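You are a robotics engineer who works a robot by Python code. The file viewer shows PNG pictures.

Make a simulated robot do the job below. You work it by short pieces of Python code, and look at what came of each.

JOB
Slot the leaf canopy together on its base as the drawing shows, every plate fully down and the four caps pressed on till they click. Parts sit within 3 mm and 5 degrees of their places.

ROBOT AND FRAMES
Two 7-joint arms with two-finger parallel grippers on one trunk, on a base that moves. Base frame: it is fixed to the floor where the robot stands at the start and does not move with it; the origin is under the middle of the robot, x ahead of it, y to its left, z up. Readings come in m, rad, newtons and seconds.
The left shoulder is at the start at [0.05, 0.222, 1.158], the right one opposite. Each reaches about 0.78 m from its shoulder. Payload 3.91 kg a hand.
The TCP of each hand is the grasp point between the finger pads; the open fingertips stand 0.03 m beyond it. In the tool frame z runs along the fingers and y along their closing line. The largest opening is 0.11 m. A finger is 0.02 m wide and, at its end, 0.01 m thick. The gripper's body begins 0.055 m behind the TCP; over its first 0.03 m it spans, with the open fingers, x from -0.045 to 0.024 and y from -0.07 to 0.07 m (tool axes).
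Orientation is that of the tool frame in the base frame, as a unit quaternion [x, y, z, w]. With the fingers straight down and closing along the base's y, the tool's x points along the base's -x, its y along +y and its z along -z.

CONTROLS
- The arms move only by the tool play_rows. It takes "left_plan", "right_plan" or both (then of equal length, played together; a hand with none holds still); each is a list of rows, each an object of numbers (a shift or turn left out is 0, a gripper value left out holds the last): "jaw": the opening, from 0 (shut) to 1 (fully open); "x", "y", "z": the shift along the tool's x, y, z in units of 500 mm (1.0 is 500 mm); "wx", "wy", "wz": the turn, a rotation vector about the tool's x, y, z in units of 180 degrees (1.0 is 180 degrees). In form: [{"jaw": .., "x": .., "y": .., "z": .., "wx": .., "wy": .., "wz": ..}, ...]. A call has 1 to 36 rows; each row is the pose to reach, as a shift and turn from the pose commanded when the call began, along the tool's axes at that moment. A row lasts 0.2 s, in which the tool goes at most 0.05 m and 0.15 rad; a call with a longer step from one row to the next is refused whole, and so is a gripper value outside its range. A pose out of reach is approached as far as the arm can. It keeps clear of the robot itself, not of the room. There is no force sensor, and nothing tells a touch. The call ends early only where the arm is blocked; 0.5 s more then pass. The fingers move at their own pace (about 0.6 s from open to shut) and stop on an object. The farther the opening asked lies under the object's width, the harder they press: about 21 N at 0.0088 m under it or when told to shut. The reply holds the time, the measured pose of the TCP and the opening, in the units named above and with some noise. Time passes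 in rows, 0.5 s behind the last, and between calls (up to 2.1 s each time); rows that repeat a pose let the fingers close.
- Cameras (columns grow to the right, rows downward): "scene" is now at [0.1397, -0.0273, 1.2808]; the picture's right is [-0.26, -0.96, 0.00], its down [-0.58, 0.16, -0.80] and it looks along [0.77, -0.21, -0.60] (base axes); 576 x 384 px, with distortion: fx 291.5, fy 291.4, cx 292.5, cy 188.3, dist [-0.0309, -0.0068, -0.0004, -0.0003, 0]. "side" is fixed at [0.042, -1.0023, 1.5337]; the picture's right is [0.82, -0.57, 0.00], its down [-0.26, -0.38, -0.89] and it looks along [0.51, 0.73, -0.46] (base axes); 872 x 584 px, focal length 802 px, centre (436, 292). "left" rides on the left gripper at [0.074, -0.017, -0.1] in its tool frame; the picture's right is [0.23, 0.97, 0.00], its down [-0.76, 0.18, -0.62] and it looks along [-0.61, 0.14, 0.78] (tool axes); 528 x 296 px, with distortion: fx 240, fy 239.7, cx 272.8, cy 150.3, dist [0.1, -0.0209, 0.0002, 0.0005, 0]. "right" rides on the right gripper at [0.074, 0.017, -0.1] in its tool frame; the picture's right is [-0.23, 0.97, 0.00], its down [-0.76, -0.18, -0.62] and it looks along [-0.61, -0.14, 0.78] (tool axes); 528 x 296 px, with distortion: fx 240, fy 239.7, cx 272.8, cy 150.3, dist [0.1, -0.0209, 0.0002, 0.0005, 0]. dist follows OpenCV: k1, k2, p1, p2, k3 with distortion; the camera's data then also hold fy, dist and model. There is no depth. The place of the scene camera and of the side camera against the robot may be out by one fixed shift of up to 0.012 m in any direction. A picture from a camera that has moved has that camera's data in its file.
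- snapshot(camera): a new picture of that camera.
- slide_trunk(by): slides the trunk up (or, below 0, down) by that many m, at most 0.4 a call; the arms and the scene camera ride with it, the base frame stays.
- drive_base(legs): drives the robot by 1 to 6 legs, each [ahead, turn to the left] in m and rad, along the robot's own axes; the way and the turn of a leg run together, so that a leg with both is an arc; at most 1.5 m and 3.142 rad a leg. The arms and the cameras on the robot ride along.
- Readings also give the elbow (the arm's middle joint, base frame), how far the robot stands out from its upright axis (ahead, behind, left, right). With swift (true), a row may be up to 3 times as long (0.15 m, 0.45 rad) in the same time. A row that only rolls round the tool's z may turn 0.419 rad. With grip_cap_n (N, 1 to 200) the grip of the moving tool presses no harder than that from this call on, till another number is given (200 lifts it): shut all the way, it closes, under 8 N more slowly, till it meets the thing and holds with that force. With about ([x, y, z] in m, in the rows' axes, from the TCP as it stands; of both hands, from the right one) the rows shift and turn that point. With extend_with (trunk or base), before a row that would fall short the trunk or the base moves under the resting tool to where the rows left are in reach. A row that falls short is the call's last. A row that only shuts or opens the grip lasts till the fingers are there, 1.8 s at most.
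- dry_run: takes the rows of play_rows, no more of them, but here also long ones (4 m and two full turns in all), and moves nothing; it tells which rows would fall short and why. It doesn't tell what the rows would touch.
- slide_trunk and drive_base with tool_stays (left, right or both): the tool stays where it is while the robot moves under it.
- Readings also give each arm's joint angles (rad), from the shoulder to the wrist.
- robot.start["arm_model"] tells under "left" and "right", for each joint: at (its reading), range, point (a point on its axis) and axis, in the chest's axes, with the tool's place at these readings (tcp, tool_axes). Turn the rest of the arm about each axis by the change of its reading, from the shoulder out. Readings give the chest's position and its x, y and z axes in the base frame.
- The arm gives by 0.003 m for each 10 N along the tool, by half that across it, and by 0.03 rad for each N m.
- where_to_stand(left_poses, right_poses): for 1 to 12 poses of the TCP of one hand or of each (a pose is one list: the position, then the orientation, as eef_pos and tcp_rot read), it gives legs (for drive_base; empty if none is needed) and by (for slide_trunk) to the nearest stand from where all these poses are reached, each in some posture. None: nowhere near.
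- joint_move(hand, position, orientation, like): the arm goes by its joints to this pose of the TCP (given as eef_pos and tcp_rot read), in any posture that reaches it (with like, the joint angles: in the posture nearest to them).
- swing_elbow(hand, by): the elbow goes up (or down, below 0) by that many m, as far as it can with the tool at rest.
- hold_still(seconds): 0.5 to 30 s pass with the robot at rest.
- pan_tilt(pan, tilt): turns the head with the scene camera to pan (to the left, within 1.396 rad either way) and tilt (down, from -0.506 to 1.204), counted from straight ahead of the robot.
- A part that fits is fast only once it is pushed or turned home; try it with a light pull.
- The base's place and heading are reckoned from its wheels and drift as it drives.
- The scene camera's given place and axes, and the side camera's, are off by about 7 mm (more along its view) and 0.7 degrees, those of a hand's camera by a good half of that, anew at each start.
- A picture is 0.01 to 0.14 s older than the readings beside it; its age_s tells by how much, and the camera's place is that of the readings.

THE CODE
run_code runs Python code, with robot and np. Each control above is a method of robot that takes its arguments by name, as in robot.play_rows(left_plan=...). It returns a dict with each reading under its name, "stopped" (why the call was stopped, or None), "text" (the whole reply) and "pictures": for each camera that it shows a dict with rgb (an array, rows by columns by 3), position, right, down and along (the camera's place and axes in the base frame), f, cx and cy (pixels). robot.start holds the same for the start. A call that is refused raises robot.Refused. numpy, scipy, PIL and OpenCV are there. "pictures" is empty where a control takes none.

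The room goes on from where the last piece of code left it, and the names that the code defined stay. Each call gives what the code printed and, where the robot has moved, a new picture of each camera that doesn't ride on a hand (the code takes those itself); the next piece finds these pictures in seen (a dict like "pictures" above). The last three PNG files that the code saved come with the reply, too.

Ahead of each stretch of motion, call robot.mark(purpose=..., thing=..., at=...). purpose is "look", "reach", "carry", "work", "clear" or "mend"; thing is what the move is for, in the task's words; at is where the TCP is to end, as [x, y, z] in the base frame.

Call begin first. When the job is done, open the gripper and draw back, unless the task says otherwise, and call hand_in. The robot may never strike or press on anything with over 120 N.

Request:
begin()

```text
The code runs in /workdir/runs/start0.
clock: 0.0
left_eef_pos: [0.4039, 0.0199, 1.126]
left_tcp_rot: [0.0, 1.0, 0.0, 0.001]
left_finger_gap: 0.1099
left_joint angles: [1.862, 0.295, -1.408, 1.602, -1.276, 1.801, -1.777]
left_elbow: [0.3273, 0.2885, 1.2435]
right_eef_pos: [0.2832, -0.2868, 1.1805]
right_tcp_rot: [0.0, 1.0, 0.0, 0.0]
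right_finger_gap: 0.1102
right_joint angles: [0.045, 2.154, 0.501, 2.115, -0.794, 1.662, -2.419]
right_elbow: [0.0606, -0.4645, 1.3306]
trunk travel left (down, up): [-0.4, 0.082]
robot x, y, heading: [0.0, 0.002, -0.0]
stands out: [0.448, 0.293, 0.35, 0.54]
chest position: [0.0005, -0.0002, 1.1583]
chest axes: [[1.0, 0.0, 0.0], [0.0, 1.0, 0.0], [0.0, 0.0, 1.0]]
head pan, tilt: [-0.267, 0.641]
at 0 s; pictures: scene, side
```

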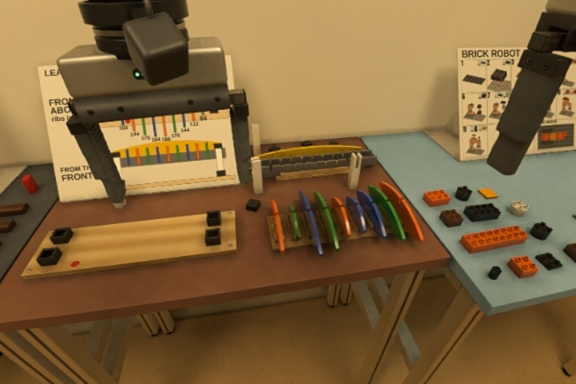

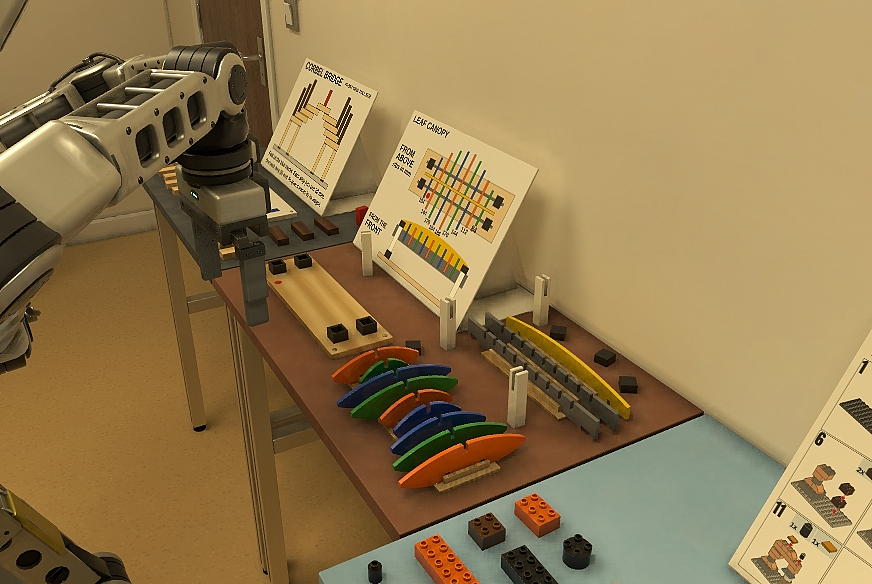

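```python
import numpy as np, cv2, json, os
from PIL import Image
print(robot.start.keys())
for k,v in robot.start.items():
    if k not in('pictures',): print(k, v if k!='text' else '')
P={}
for c in ['scene','side','left','right']:
    r=robot.snapshot(camera=c)
    P[c]=r['pictures'][c]
    print(c,{k:v for k,v in P[c].items() if k!='rgb'})
def up(img,box,s,name):
    x0,y0,x1,y1=box
    im=cv2.resize(img[y0:y1,x0:x1],None,fx=s,fy=s,interpolation=cv2.INTER_CUBIC)
    Image.fromarray(im).save(name)
up(P['side']['rgb'],(340,95,560,345),5,'a.png')
up(P['left']['rgb'],(0,0,528,296),2.5,'b.png')
up(P['right']['rgb'],(0,0,528,296),2.5,'c.png')
```

```text
dict_keys(['stopped', 'text', 'clock', 'left_eef_pos', 'left_tcp_rot', 'left_finger_gap', 'left_joint angles', 'left_elbow', 'right_eef_pos', 'right_tcp_rot', 'right_finger_gap', 'right_joint angles', 'right_elbow', 'trunk travel left (down, up)', 'robot x, y, heading', 'stands out', 'chest position', 'chest axes', 'head pan, tilt', 'pictures', 'arm_model'])
stopped None
text 
clock 0.0
left_eef_pos [0.4039, 0.0199, 1.126]
left_tcp_rot [0.0, 1.0, 0.0, 0.001]
left_finger_gap 0.1099
left_joint angles [1.862, 0.295, -1.408, 1.602, -1.276, 1.801, -1.777]
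left_elbow [0.3273, 0.2885, 1.2435]
right_eef_pos [0.2832, -0.2868, 1.1805]
right_tcp_rot [0.0, 1.0, 0.0, 0.0]
right_finger_gap 0.1102
right_joint angles [0.045, 2.154, 0.501, 2.115, -0.794, 1.662, -2.419]
right_elbow [0.0606, -0.4645, 1.3306]
trunk travel left (down, up) [-0.4, 0.082]
robot x, y, heading [0.0, 0.002, -0.0]
stands out [0.448, 0.293, 0.35, 0.54]
chest position [0.0005, -0.0002, 1.1583]
chest axes [[1.0, 0.0, 0.0], [0.0, 1.0, 0.0], [0.0, 0.0, 1.0]]
head pan, tilt [-0.267, 0.641]
arm_model {'left': {'at': [1.86244, 0.29426, -1.40866, 1.60239, -1.27636, 1.80083, -1.77605], 'range': [[-1.15192, 2.96706], [-0.40143, 2.56563], [-2.56563, 2.56563], [0.03491, 2.51327], [-2.86234, 2.86234], [-2.00713, 2.00713], [-3.00197, 3.00197]], 'point': [[0.05, 0.1578, 0.0], [0.05, 0.2222, 0.0], [0.1318, 0.2481, 0.0246], [0.3273, 0.2897, 0.0866], [0.3641, 0.207, 0.1133], [0.403, 0.0204, 0.158], [0.403, 0.0204, 0.103]], 'axis': [[0.0, -1.0, 0.0], [-0.2875, 0.0, 0.9578], [-0.9166, -0.2901, -0.2751], [0.3286, -0.1546, -0.9317], [-0.1987, 0.9531, -0.2282], [0.979, 0.2041, 0.0], [0.0, 0.0002, 1.0]], 'slides': [False, False, False, False, False, False, False], 'tcp': [0.403, 0.0204, -0.032], 'tool_axes': [[-1.0, -0.0003, 0.0], [-0.0003, 1.0, -0.0002], [0.0, -0.0002, -1.0]]}, 'right': {'at': [0.0452, 2.15356, 0.50126, 2.11482, -0.79343, 1.6619, -2.41903], 'range': [[-1.15192, 2.96706], [-0.40143, 2.56563], [-2.56563, 2.56563], [0.03491, 2.51327], [-2.86234, 2.86234], [-2.00713, 2.00713], [-3.00197, 3.00197]], 'point': [[0.05, -0.1578, 0.0], [0.05, -0.2222, 0.0], [0.0478, -0.2968, 0.0491], [0.0598, -0.4654, 0.1724], [0.1371, -0.4163, 0.1949], [0.2834, -0.2873, 0.2129], [0.2834, -0.2873, 0.1579]], 'axis': [[0.0, -1.0, 0.0], [-0.999, 0.0, -0.0451], [-0.0248, -0.8349, 0.5498], [-0.513,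 0.4827, 0.7098], [0.747, 0.6584, 0.0922], [-0.6612, 0.7502, 0.0], [0.0009, 0.0008, -1.0]], 'slides': [False, False, False, False, False, False, False], 'tcp': [0.2835, -0.2872, 0.0229], 'tool_axes': [[-1.0, 0.0, -0.0009], [0.0, 1.0, 0.0008], [0.0009, 0.0008, -1.0]]}}
scene {'position': array([ 0.1397, -0.0273,  1.2808]), 'right': array([-0.2643, -0.9644,  0.    ]), 'down': array([-0.5759,  0.1578, -0.8022]), 'along': array([ 0.7736, -0.212 , -0.5971]), 'f': 291.5, 'cx': 292.5, 'cy': 188.3, 'fy': 291.4, 'dist': array([-0.0309, -0.0068, -0.0004, -0.0003,  0.    ]), 'model': 'radial', 'age_s': 0.022}
side {'position': array([ 0.042 , -1.0023,  1.5337]), 'right': array([ 0.8206, -0.5715,  0.    ]), 'down': array([-0.2634, -0.3782, -0.8875]), 'along': array([ 0.5072,  0.7283, -0.4608]), 'f': 802.3, 'cx': 436.0, 'cy': 292.0, 'age_s': 0.084}
left {'position': array([0.331 , 0.003 , 1.2263]), 'right': array([-2.269e-01,  9.739e-01, -7.000e-04]), 'down': array([0.7612, 0.1777, 0.6237]), 'along': array([ 0.6076,  0.1409, -0.7817]), 'f': 240.0, 'cx': 272.8, 'cy': 150.3, 'fy': 239.7, 'dist': array([ 0.1   , -0.0209,  0.0002,  0.0005,  0.    ]), 'model': 'radial', 'age_s': 0.044}
right {'position': array([ 0.2097, -0.2705,  1.2818]), 'right': array([ 2.248e-01,  9.744e-01, -2.000e-04]), 'down': array([ 0.7621, -0.1757,  0.6231]), 'along': array([ 0.6072, -0.1403, -0.7821]), 'f': 240.0, 'cx': 272.8, 'cy': 150.3, 'fy': 239.7, 'dist': array([ 0.1   , -0.0209,  0.0002,  0.0005,  0.    ]), 'model': 'radial', 'age_s': 0.04}
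at 0 s; pictures: a.png, b.png, c.png
```

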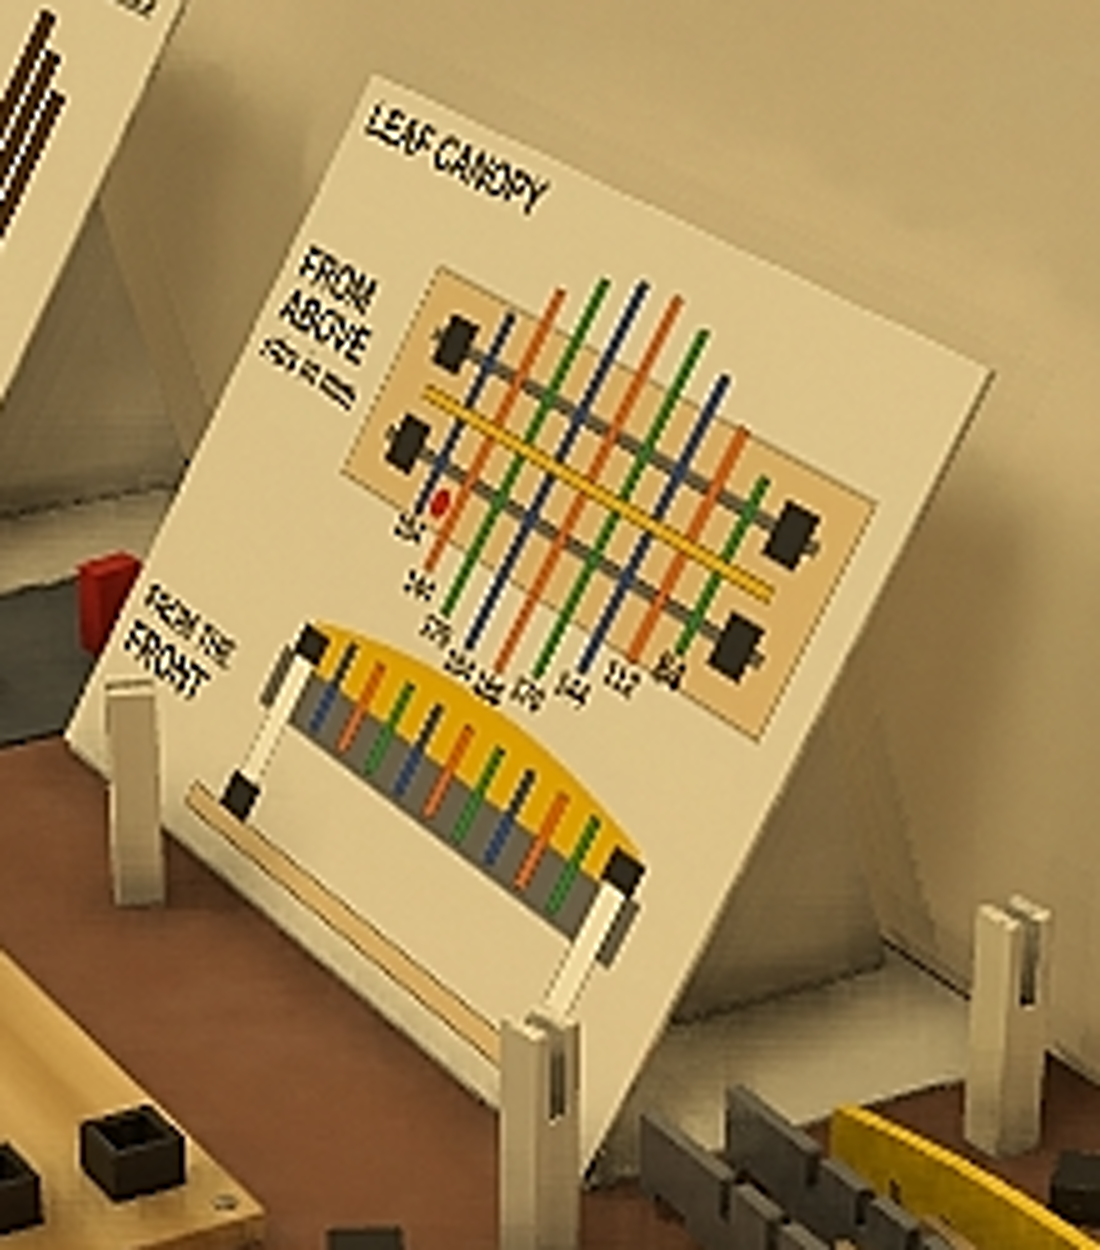

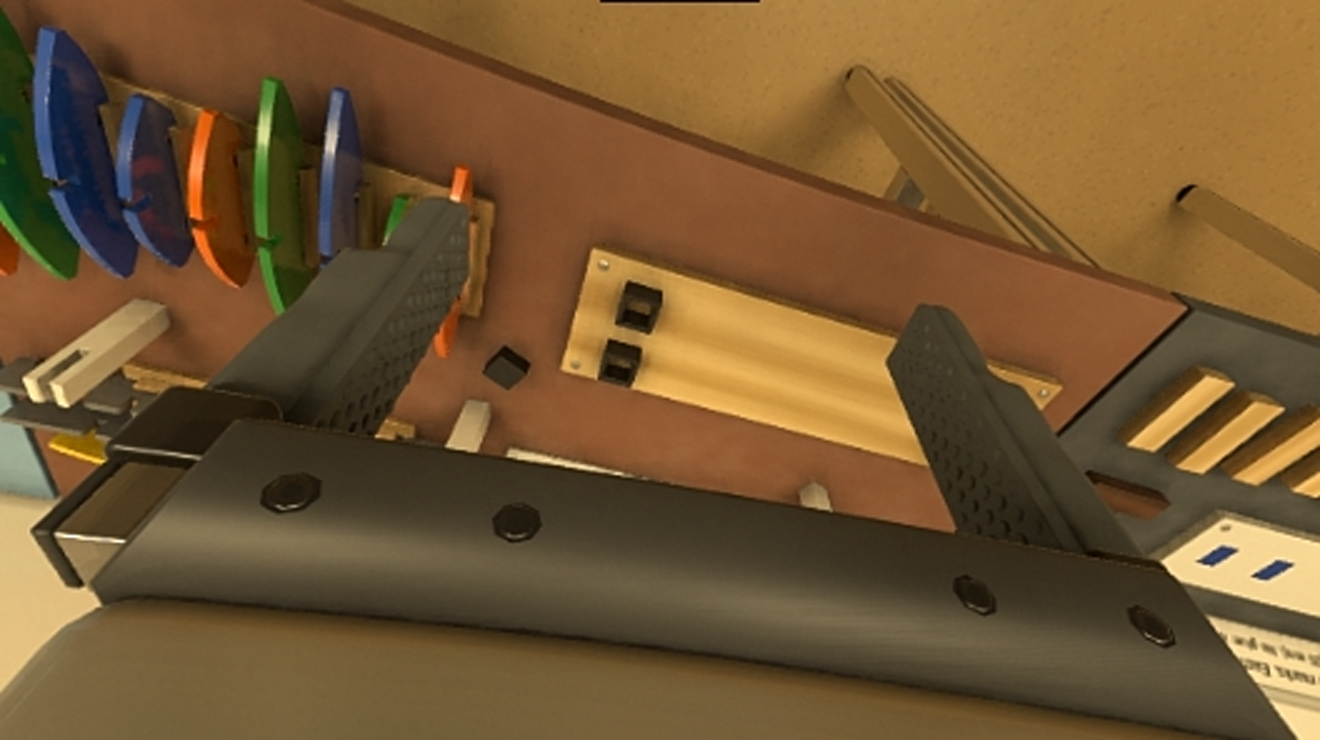

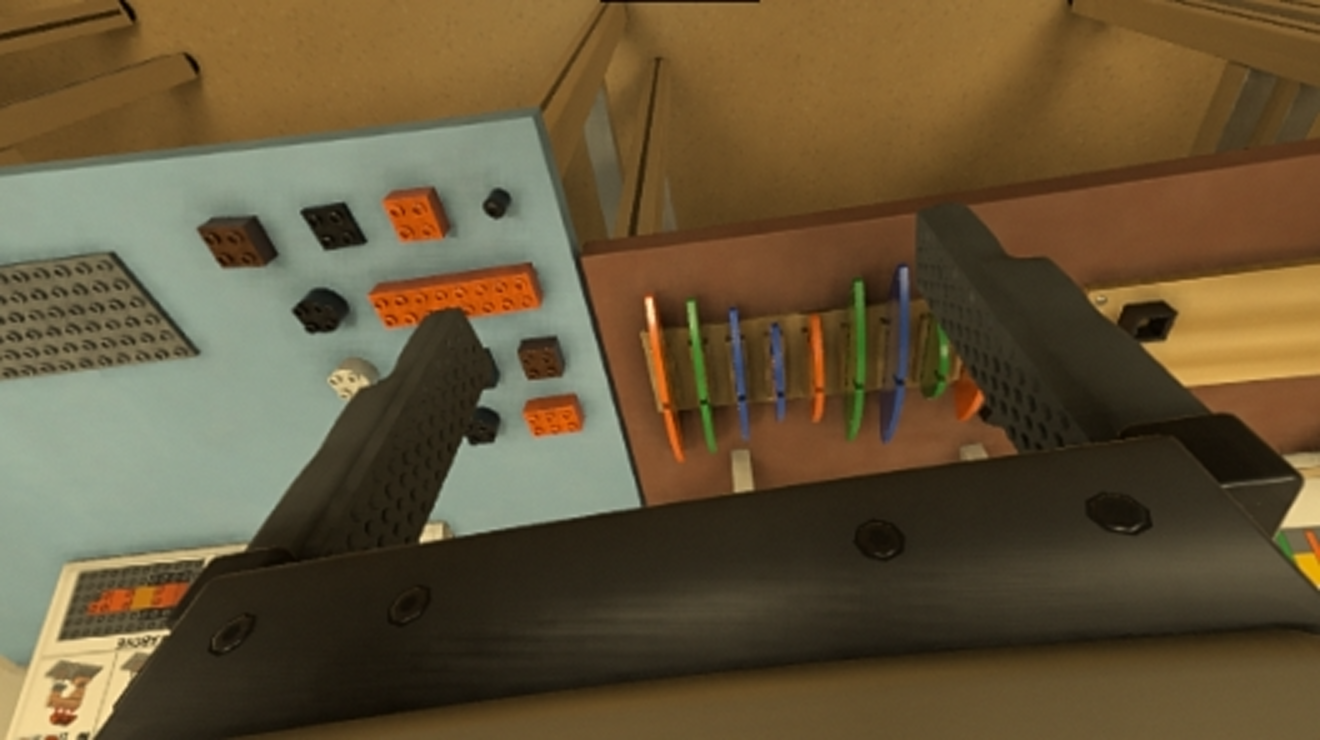

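```python
def snap(c,n=1):
    ims=[]
    for i in range(n):
        r=robot.snapshot(camera=c); p=r['pictures'][c]; ims.append(p['rgb'].astype(np.float32))
    p=dict(p); p['rgb']=np.clip(np.mean(ims,0)+.5,0,255).astype(np.uint8); p['fl']=np.mean(ims,0); p['read']={k:v for k,v in r.items() if k not in('pictures','text')}
    return p
S0=snap('side',8); C0=snap('scene',8); L0=snap('left',6); R0=snap('right',6)
print(S0['read'])
def up(img,box,s,name,grid=0):
    x0,y0,x1,y1=box
    im=cv2.resize(img[y0:y1,x0:x1],None,fx=s,fy=s,interpolation=cv2.INTER_CUBIC)
    im=np.ascontiguousarray(im)
    if grid:
        for x in range((x0//grid+1)*grid,x1,grid):
            X=int((x-x0+.5)*s); cv2.line(im,(X,0),(X,10),(255,255,255),1); cv2.putText(im,str(x),(X-12,24),0,0.4,(255,255,255),1)
        for y in range((y0//grid+1)*grid,y1,grid):
            Y=int((y-y0+.5)*s); cv2.line(im,(0,Y),(10,Y),(255,255,255),1); cv2.putText(im,str(y),(12,Y+4),0,0.4,(255,255,255),1)
    Image.fromarray(im).save(name)
up(S0['rgb'],(430,260,660,450),6,'a.png',20)
up(S0['rgb'],(320,330,540,500),6,'b.png',20)
up(C0['rgb'],(230,110,440,270),6,'c.png',20)
```

```text
{'stopped': None, 'taken': ''}
at 0 s; pictures: a.png, b.png, c.png
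```

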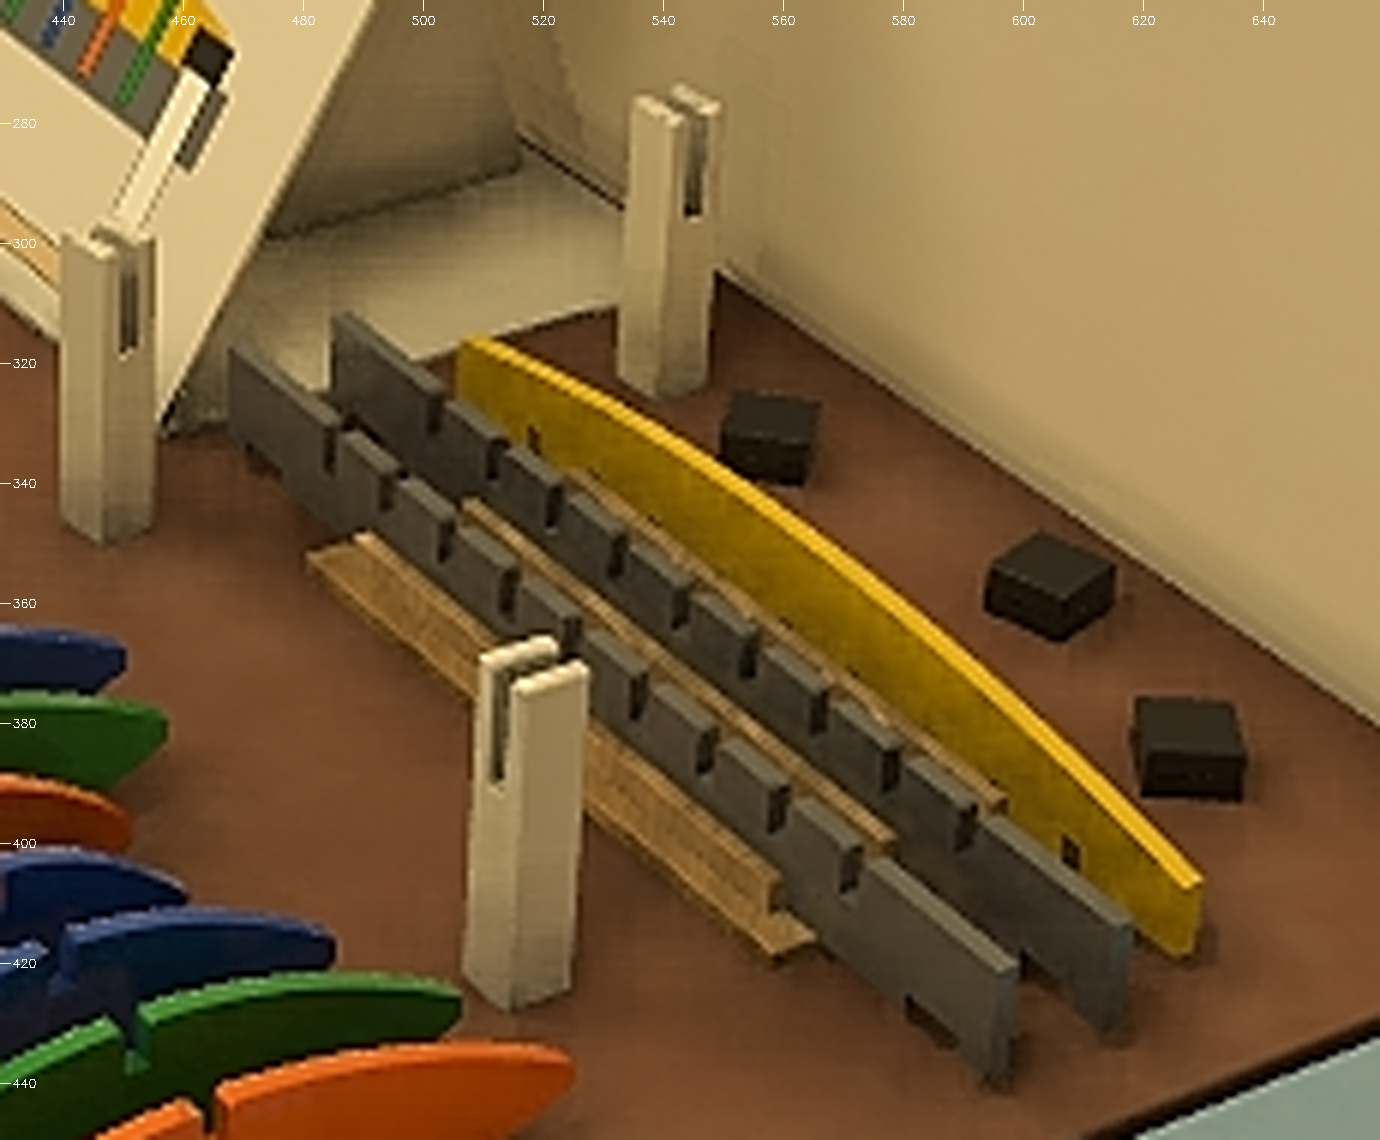

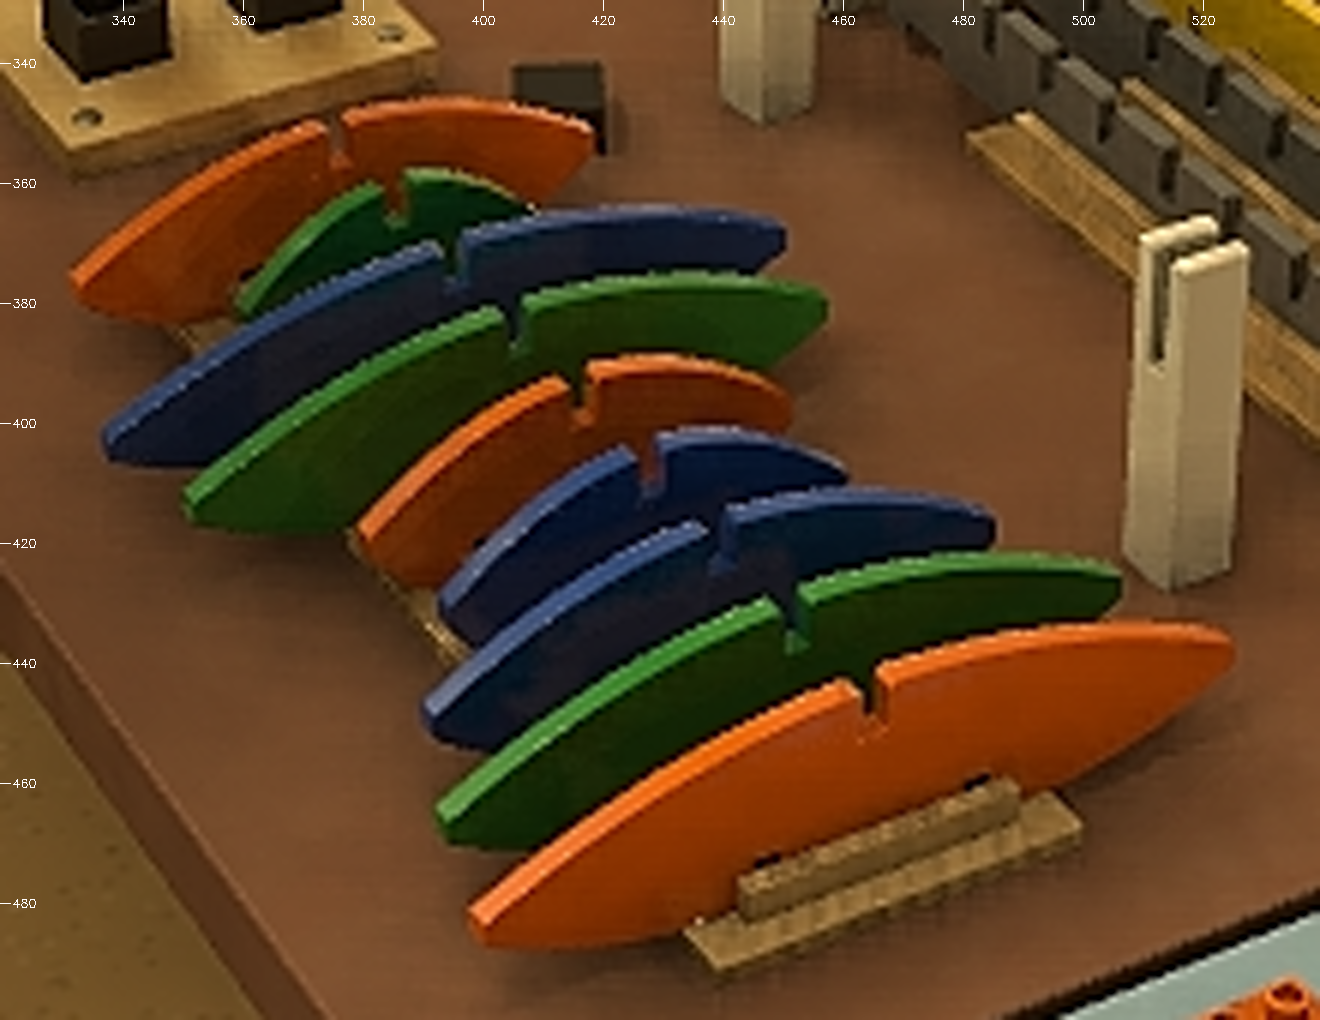

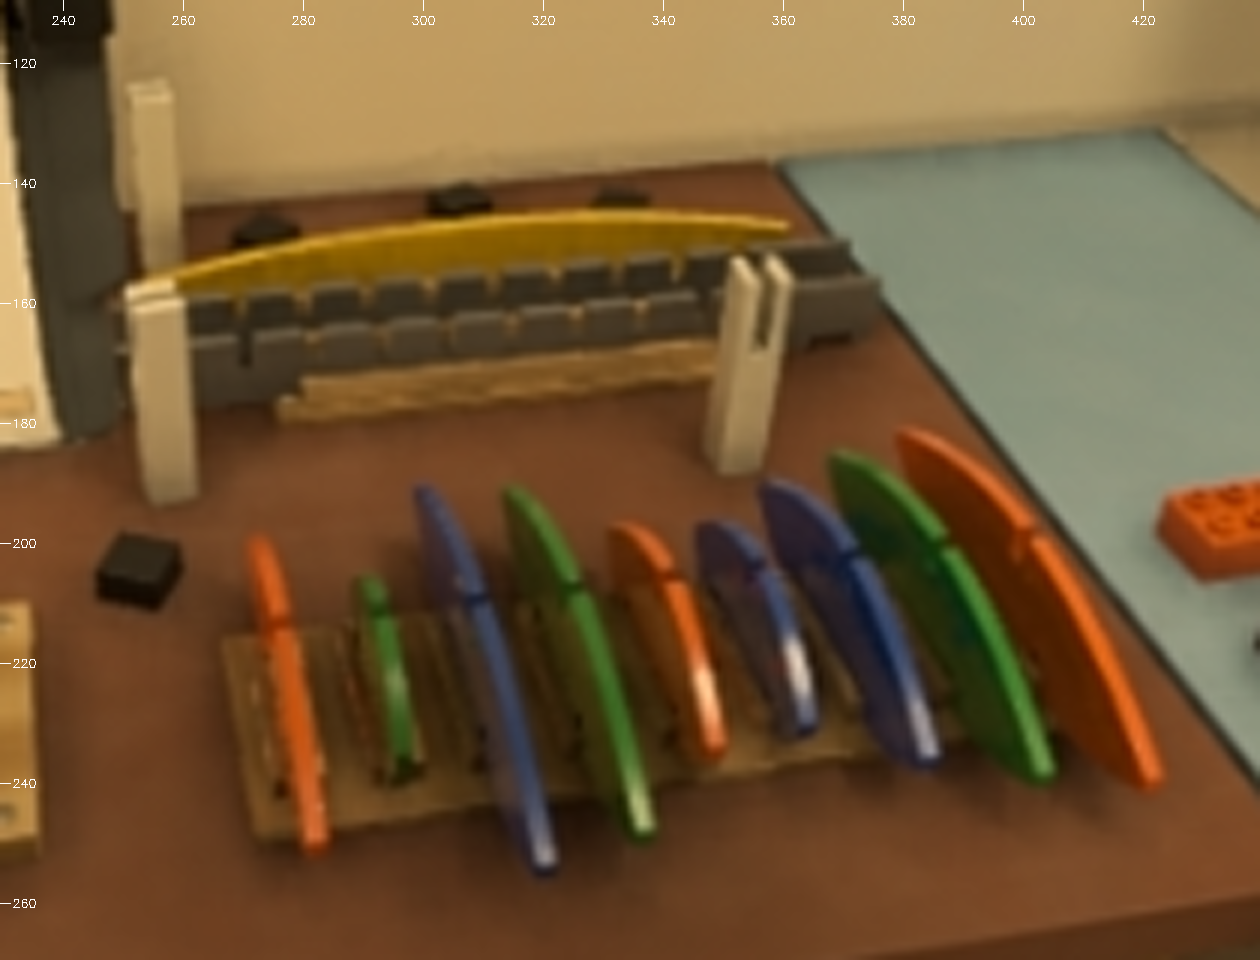

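```python
def camK(p):
    return np.array([[p['f'],0,p['cx']],[0,p.get('fy',p['f']),p['cy']],[0,0,1.]]), np.array(p.get('dist',np.zeros(5)),float)
def camR(p):
    M=np.array([p['right'],p['down'],p['along']],float)
    u,s,vt=np.linalg.svd(M); return u@vt   # world->cam
def proj(p,X):
    X=np.atleast_2d(np.array(X,float)); K,D=camK(p)
    Xc=(X-p['position'])@camR(p).T
    x=Xc[:,0]/Xc[:,2]; y=Xc[:,1]/Xc[:,2]; r2=x*x+y*y
    k1,k2,p1,p2,k3=D
    f=1+k1*r2+k2*r2**2+k3*r2**3
    xd=x*f+2*p1*x*y+p2*(r2+2*x*x); yd=y*f+p1*(r2+2*y*y)+2*p2*x*y
    return np.c_[K[0,0]*xd+K[0,2],K[1,1]*yd+K[1,2]]
def ray(p,uv):
    K,D=camK(p)
    q=cv2.undistortPointsIter(np.array(uv,float).reshape(-1,1,2),K,D,None,None,(3,50,1e-10)).reshape(-1,2)
    d=np.c_[q,np.ones(len(q))]@camR(p); return d/np.linalg.norm(d,axis=1,keepdims=True)
def onz(p,uv,z):
    d=ray(p,uv); t=(z-p['position'][2])/d[:,2]; return p['position']+d*t[:,None]
def tri(obs):
    A=np.zeros((3,3));b=np.zeros(3)
    for p,uv in obs:
        d=ray(p,[uv])[0]; M=np.eye(3)-np.outer(d,d); A+=M; b+=M@p['position']
    X=np.linalg.solve(A,b)
    return X,[np.round(proj(p,X)[0]-np.array(uv),1) for p,uv in obs]
np.set_printoptions(precision=4,suppress=True,linewidth=150)
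up(S0['rgb'],(240,220,420,370),7,'a.png',20)
up(C0['rgb'],(10,90,270,290),5,'b.png',20)
up(L0['rgb'],(160,60,440,220),5,'c.png',20)
```

```text
at 0 s; pictures: a.png, b.png, c.png
```

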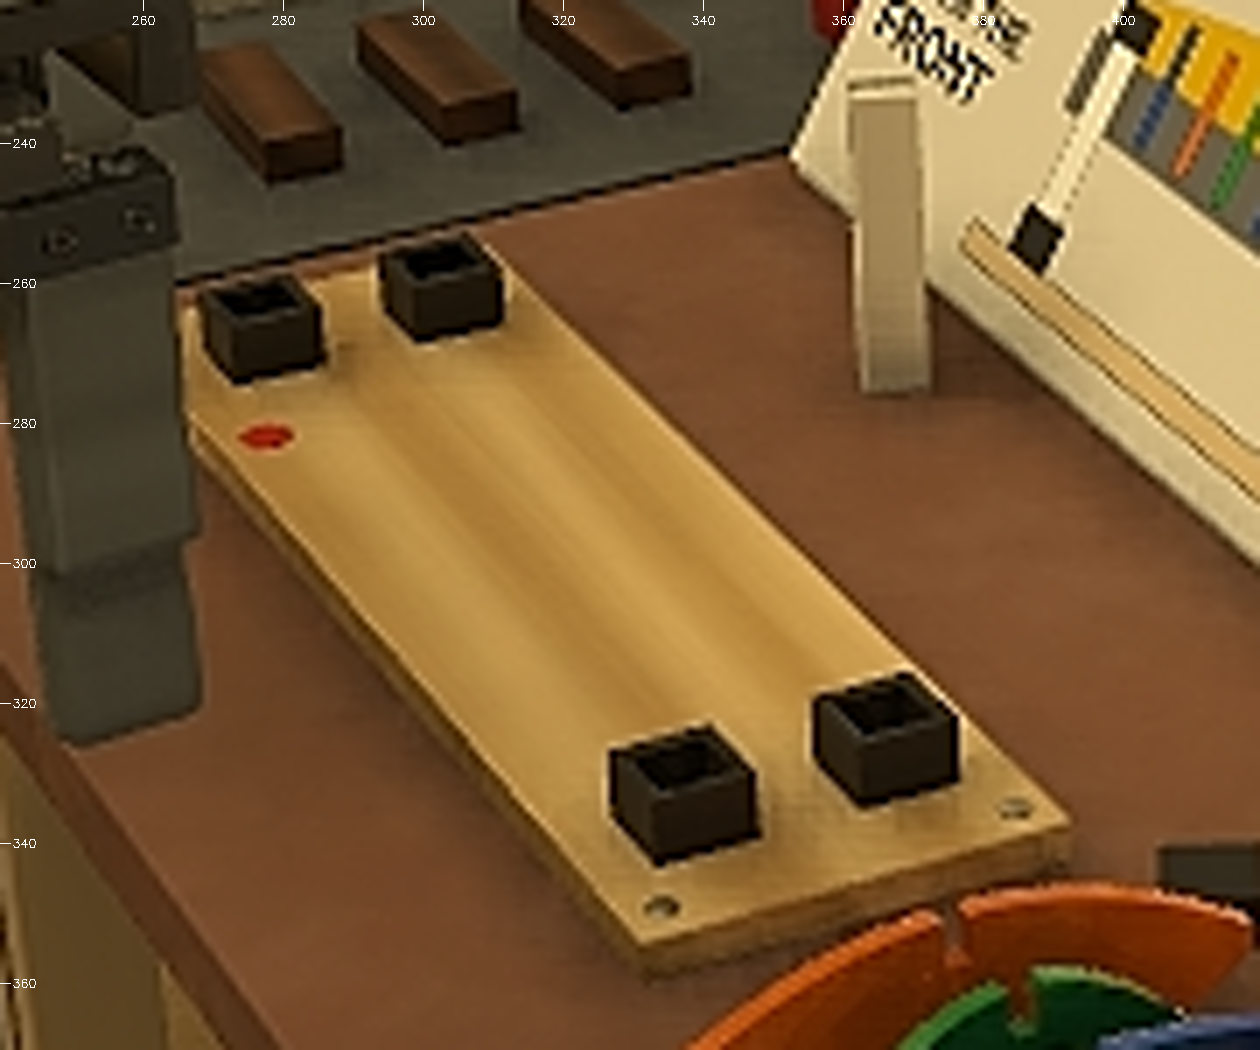

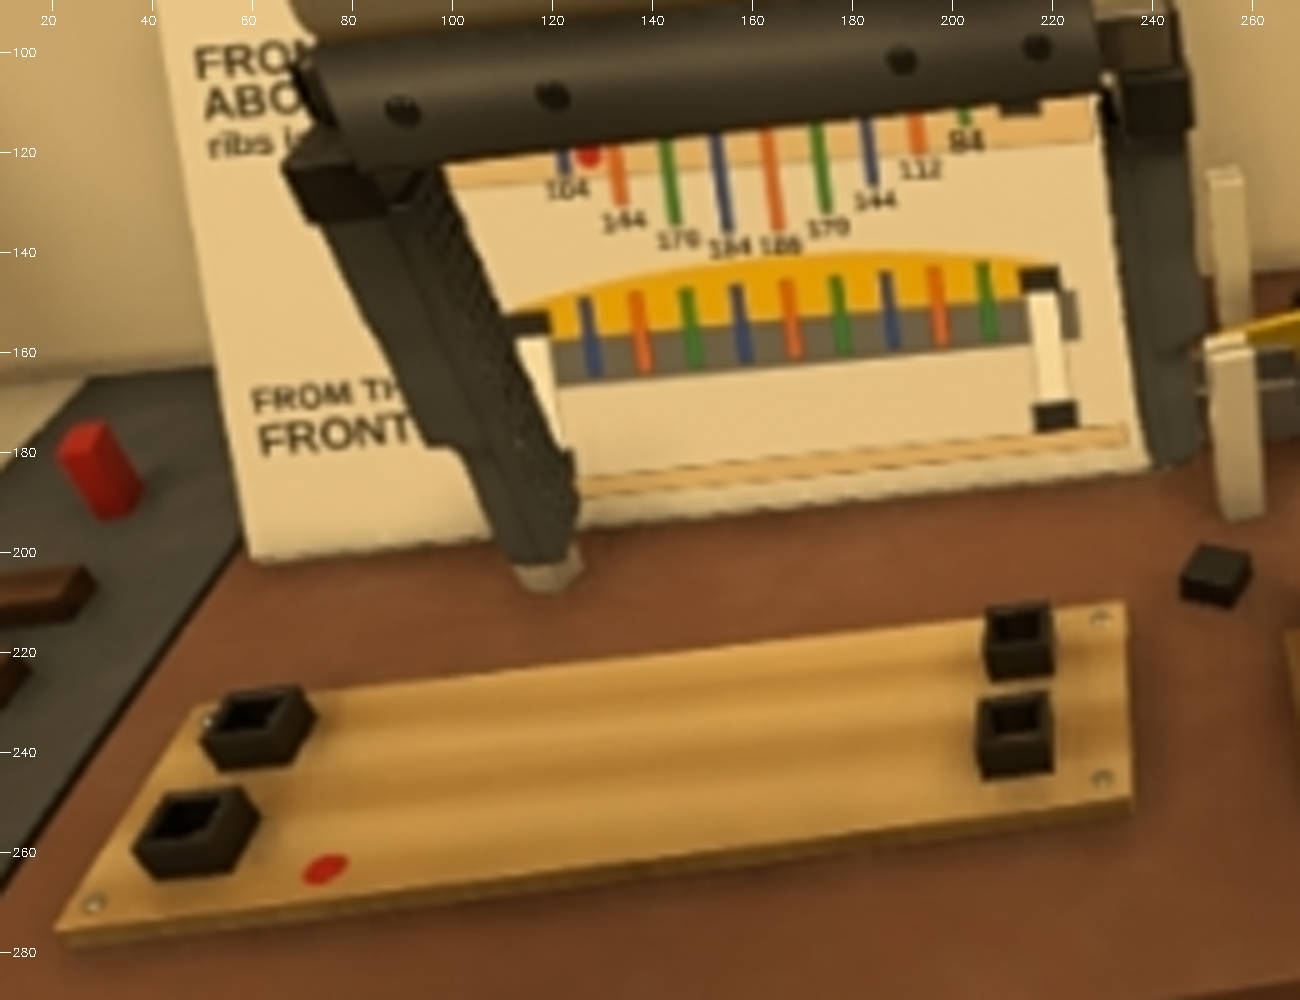

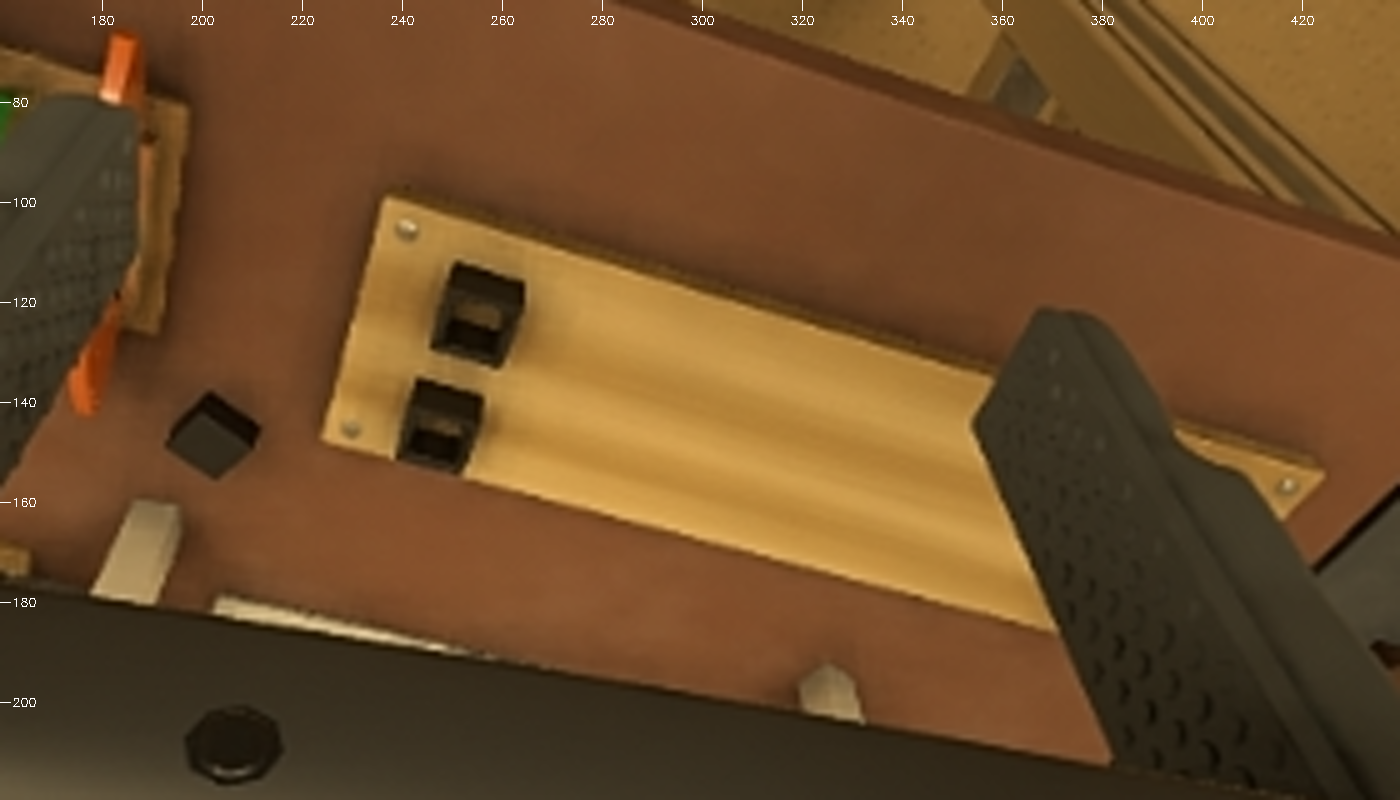

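```python
for i in range(4):
    p=robot.snapshot(camera='left')['pictures']['left']; print(p['position'],p['right'],p['along'])
pts={'scrFR':[(S0,(333.9,349.1)),(C0,(229.9,245.3)),(L0,(240.7,105.3)),(R0,(439.9,119.5))],
'scrBR':[(S0,(384.5,335.1)),(C0,(229.7,213.1)),(L0,(229.7,145.3))],
'scrFL':[(C0,(28.1,270.1)),(L0,(417.1,156.5))],
'dot':[(S0,(277.5,281.9)),(C0,(74.5,263.3))],
'cap0':[(C0,(252.6,203.0)),(L0,(201.9,148.3))],
'post2top':[(S0,(447,299.3)),(C0,(255.2,158.5))],
'post3top':[(S0,(517.7,369.3)),(C0,(356,154)),(L0,(20,154))],
'post4top':[(S0,(542,276)),(C0,(254.3,124.2))],
'cap1':[(S0,(557.5,327.8)),(C0,(273.5,147.5))],
'cap2':[(S0,(604,354.5)),(C0,(305.5,141.8))],
'cap3':[(S0,(627,380.3)),(C0,(332.5,142.3))],
}
for k,o in pts.items(): print(k,*tri(o))
```

```text
[0.331  0.003  1.2263] [-0.2269  0.9739 -0.0007] [ 0.6076  0.1409 -0.7817]
[0.331  0.003  1.2263] [-0.2269  0.9739 -0.0007] [ 0.6076  0.1409 -0.7817]
[0.331  0.003  1.2263] [-0.2269  0.9739 -0.0007] [ 0.6076  0.1409 -0.7817]
[0.331  0.003  1.2263] [-0.2269  0.9739 -0.0007] [ 0.6076  0.1409 -0.7817]
scrFR [ 0.5344 -0.0096  0.862 ] [array([-0.1, -0.1]), array([-1.4,  1.7]), array([-2.4,  0.8]), array([0.5, 0.2])]
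scrBR [ 0.6241 -0.018   0.8629] [array([-0. , -0.7]), array([-1.3,  2.2]), array([-2.3,  1.2])]
scrFL [0.5638 0.3395 0.8669] [array([1.1, 0.4]), array([0.9, 0.6])]
dot [0.5655 0.2665 0.8606] [array([ 0.4, -0.8]), array([0.3, 0.9])]
cap0 [ 0.6285 -0.0671  0.8789] [array([-2.3,  1.4]), array([-3.3,  0.5])]
post2top [ 0.6963 -0.0956  0.9449] [array([ 0.9, -2.6]), array([0.6, 1.9])]
post3top [ 0.6561 -0.3135  0.9395] [array([-0.3,  0.3]), array([-2.3,  4.2]), array([-9.4,  4.8])]
post4top [ 0.8705 -0.1223  0.9476] [array([ 0.6, -2.6]), array([0.5, 1.6])]
cap1 [ 0.8674 -0.1713  0.8719] [array([ 0.7, -2.1]), array([0.4, 1.2])]
cap2 [ 0.8755 -0.2708  0.8701] [array([ 1.2, -3.5]), array([0.6, 1.9])]
cap3 [ 0.8476 -0.3453  0.8727] [array([ 1.3, -3.5]), array([0.5, 1.8])]
at 0 s; pictures: none, as the robot has not moved
```

```python
ZT=0.853
print('table corners side',onz(S0,[(398,532),(703,412),(213,277),(353,242)],ZT))
print('scene',onz(C0,[(450,259),(0,325),(359,136),(53,163)],ZT))
print('legs floor side',onz(S0,[(199,430)],0), 'scene',onz(C0,[(154,335),(168,333),(333,305),(345,305)],0))
print('left legs',onz(L0,[(342,29),(474,77)],0),onz(R0,[(262,24),(76,26),(50,5),(430,0)],0))
print('post1',onz(S0,[(367.3,274.5)],ZT),onz(C0,[(119,205)],ZT),onz(L0,[(325,197)],ZT))
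print('board',onz(S0,[(352.5,242),(456.5,331)],ZT),onz(C0,[(59.5,201),(238,183)],ZT))
print('board top', tri([(S0,(414,110)),(C0,(38,66))]))
print('ribs top notch')
rs=[(375.5,349.5),(385,359),(394.5,369),(405,379.5),(415.5,390.5),(427,402.5),(438.5,415),(450.5,428),(463.5,441.5)]
rc=[(275.7,213),(292.3,211.5),(308.5,209.3),(325,207),(341,205.3),(356,203.3),(371.5,201.5),(386.5,199.6),(401,198)]
for a,b in zip(rs,rc): print(*tri([(S0,a),(C0,b)]))
print('beams',tri([(S0,(598,420)),(C0,(375.5,156))]),tri([(S0,(617,413)),(C0,(370.5,149.5))]),tri([(S0,(628,406)),(C0,(360.5,147))]))
print(onz(S0,[(468.5,317),(486.5,311.5),(508,316)],0.888))
q=[0,1,0,0]
print(robot.where_to_stand(right_poses=[[0.87,-0.12,0.95]+q,[0.875,-0.27,0.885]+q,[0.85,-0.345,0.885]+q,[0.55,-0.36,0.92]+q,[0.56,0.03,0.95]+q]))
print(robot.where_to_stand(right_poses=[[0.87,-0.12,0.95]+q,[0.875,-0.27,0.885]+q,[0.85,-0.345,0.885]+q,[0.55,-0.36,0.92]+q,[0.56,0.03,0.95]+q,[0.63,0.3,0.95]+q,[0.58,0.3,0.95]+q]))
```

```text
table corners side [[ 0.4071 -0.4004  0.853 ]
 [ 0.8916 -0.4501  0.853 ]
 [ 0.4772  0.3679  0.853 ]
 [ 0.7784  0.359   0.853 ]]
scene [[ 0.4022 -0.4049  0.853 ]
 [ 0.4696  0.3551  0.853 ]
 [ 0.9114 -0.4629  0.853 ]
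 [ 0.9917  0.4498  0.853 ]]
legs floor side [[0.5907 1.0778 0.    ]] scene [[ 0.9099  0.3982  0.    ]
 [ 0.904   0.338   0.    ]
 [ 0.8418 -0.4215  0.    ]
 [ 0.8262 -0.4771  0.    ]]
left legs [[0.5226 0.3704 0.    ]
 [0.5973 1.0978 0.    ]] [[ 0.4485 -0.3784  0.    ]
 [ 0.2853 -1.2203  0.    ]
 [ 0.1944 -1.2662  0.    ]
 [ 0.5392  0.3581  0.    ]]
post1 [[0.7245 0.2088 0.853 ]] [[0.7373 0.2239 0.853 ]] [[0.7293 0.2205 0.853 ]]
board [[ 0.7776  0.3596  0.853 ]
 [ 0.7381 -0.0632  0.853 ]] [[ 0.7911  0.3674  0.853 ]
 [ 0.7519 -0.0526  0.853 ]]
board top (array([0.9208, 0.3381, 1.1213]), [array([-0.3, -3.3]), array([2.1, 2.9])])
ribs top notch
[ 0.5554 -0.1081  0.905 ] [array([ 0.6, -1. ]), array([0.3, 0.8])]
[ 0.5519 -0.1401  0.9053] [array([ 0.3, -0.6]), array([0.1, 0.5])]
[ 0.5483 -0.1721  0.9064] [array([ 0.4, -0.7]), array([0.2, 0.5])]
[ 0.5449 -0.2051  0.9077] [array([ 0.4, -0.7]), array([0.2, 0.5])]
[ 0.5411 -0.2373  0.9084] [array([ 0.3, -0.5]), array([0.1, 0.4])]
[ 0.5388 -0.2688  0.908 ] [array([ 0.4, -0.7]), array([0.2, 0.5])]
[ 0.535  -0.3012  0.9086] [array([ 0.5, -0.7]), array([0.2, 0.5])]
[ 0.5315 -0.3331  0.9091] [array([ 0.6, -0.9]), array([0.2, 0.6])]
[ 0.5285 -0.3648  0.9091] [array([ 0.5, -0.8]), array([0.2, 0.5])]
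beams (array([ 0.7175, -0.4117,  0.8924]), [array([ 0.9, -1.9]), array([0.3, 1. ])]) (array([ 0.7506, -0.4146,  0.8927]), [array([ 1. , -2.4]), array([0.4, 1.3])]) (array([ 0.7854, -0.4033,  0.8835]), [array([ 1. , -2.4]), array([0.4, 1.2])])
[[ 0.7455 -0.0858  0.888 ]
 [ 0.7814 -0.0879  0.888 ]
 [ 0.8011 -0.1204  0.888 ]]
{'stopped': None, 'text': 'legs: [[0.0, -0.321], [0.2372, 0.0], [0.0, 1.368]]\nby: -0.1', 'legs': [[0.0, -0.321], [0.2372, 0.0], [0.0, 1.368]], 'by': -0.1, 'pictures': {}}
{'stopped': None, 'text': 'legs: [[0.0, -0.321], [0.2372, 0.0], [0.0, 1.368]]\nby: -0.1', 'legs': [[0.0, -0.321], [0.2372, 0.0], [0.0, 1.368]], 'by': -0.1, 'pictures': {}}
at 0 s; pictures: scene, side
```

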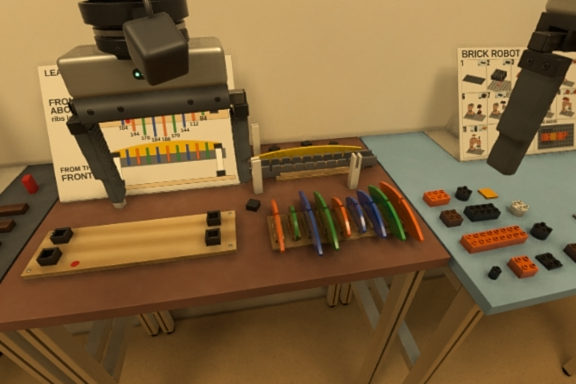

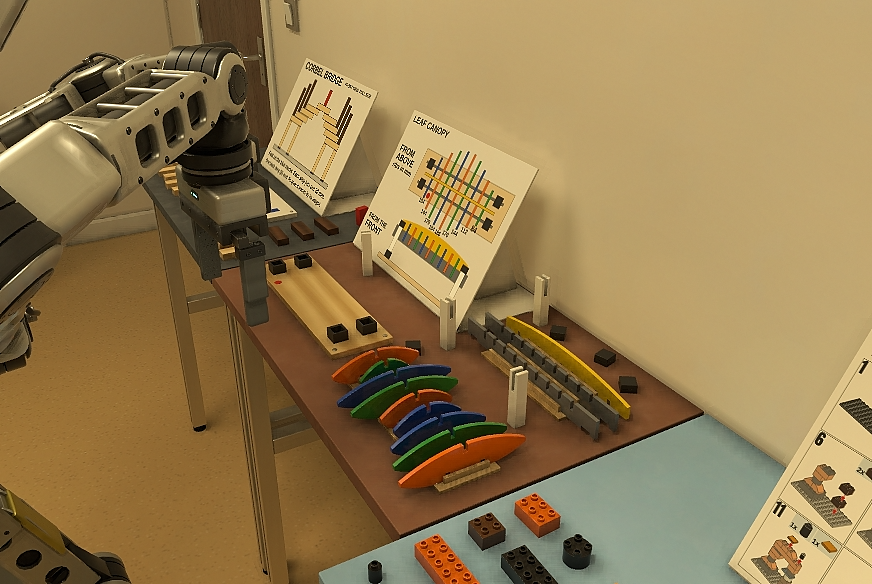

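```python
robot.mark(purpose='look',thing='room for the base at the table',at=[0.2832,-0.2868,1.1805])
r=robot.pan_tilt(pan=0.0,tilt=1.2)
print(r['text'])
C1=snap('scene',4)
print({k:v for k,v in C1.items() if k not in('rgb','fl')})
up(C1['rgb'],(0,0,576,384),2.4,'a.png',40)
up(S0['rgb'],(0,280,330,584),3.5,'b.png',20)
```

```text
clock: 1.4
left_eef_pos: [0.4039, 0.0199, 1.126]
left_tcp_rot: [0.0, 1.0, 0.0, 0.001]
left_finger_gap: 0.1099
left_joint angles: [1.862, 0.295, -1.408, 1.602, -1.276, 1.801, -1.777]
left_elbow: [0.3273, 0.2885, 1.2435]
right_eef_pos: [0.2832, -0.2868, 1.1805]
right_tcp_rot: [0.0, 1.0, 0.001, 0.001]
right_finger_gap: 0.1102
right_joint angles: [0.045, 2.154, 0.501, 2.115, -0.794, 1.662, -2.419]
right_elbow: [0.0606, -0.4645, 1.3306]
trunk travel left (down, up): [-0.4, 0.082]
robot x, y, heading: [0.0, 0.002, -0.0]
stands out: [0.448, 0.293, 0.35, 0.54]
chest position: [0.0005, -0.0002, 1.1583]
chest axes: [[1.0, 0.0, 0.0], [0.0, 1.0, 0.0], [0.0, 0.0, 1.0]]
head pan, tilt: [-0.002, 1.201]
{'position': array([ 0.1031, -0.0001,  1.2328]), 'right': array([-0.0011, -1.    ,  0.    ]), 'down': array([-0.9326,  0.001 , -0.361 ]), 'along': array([ 0.361 , -0.0004, -0.9326]), 'f': 291.5, 'cx': 292.5, 'cy': 188.3, 'fy': 291.4, 'dist': array([-0.0309, -0.0068, -0.0004, -0.0003,  0.    ]), 'model': 'radial', 'age_s': 0.028, 'read': {'stopped': None, 'taken': ''}}
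at 1 s; pictures: scene, side, a.png, b.png
```

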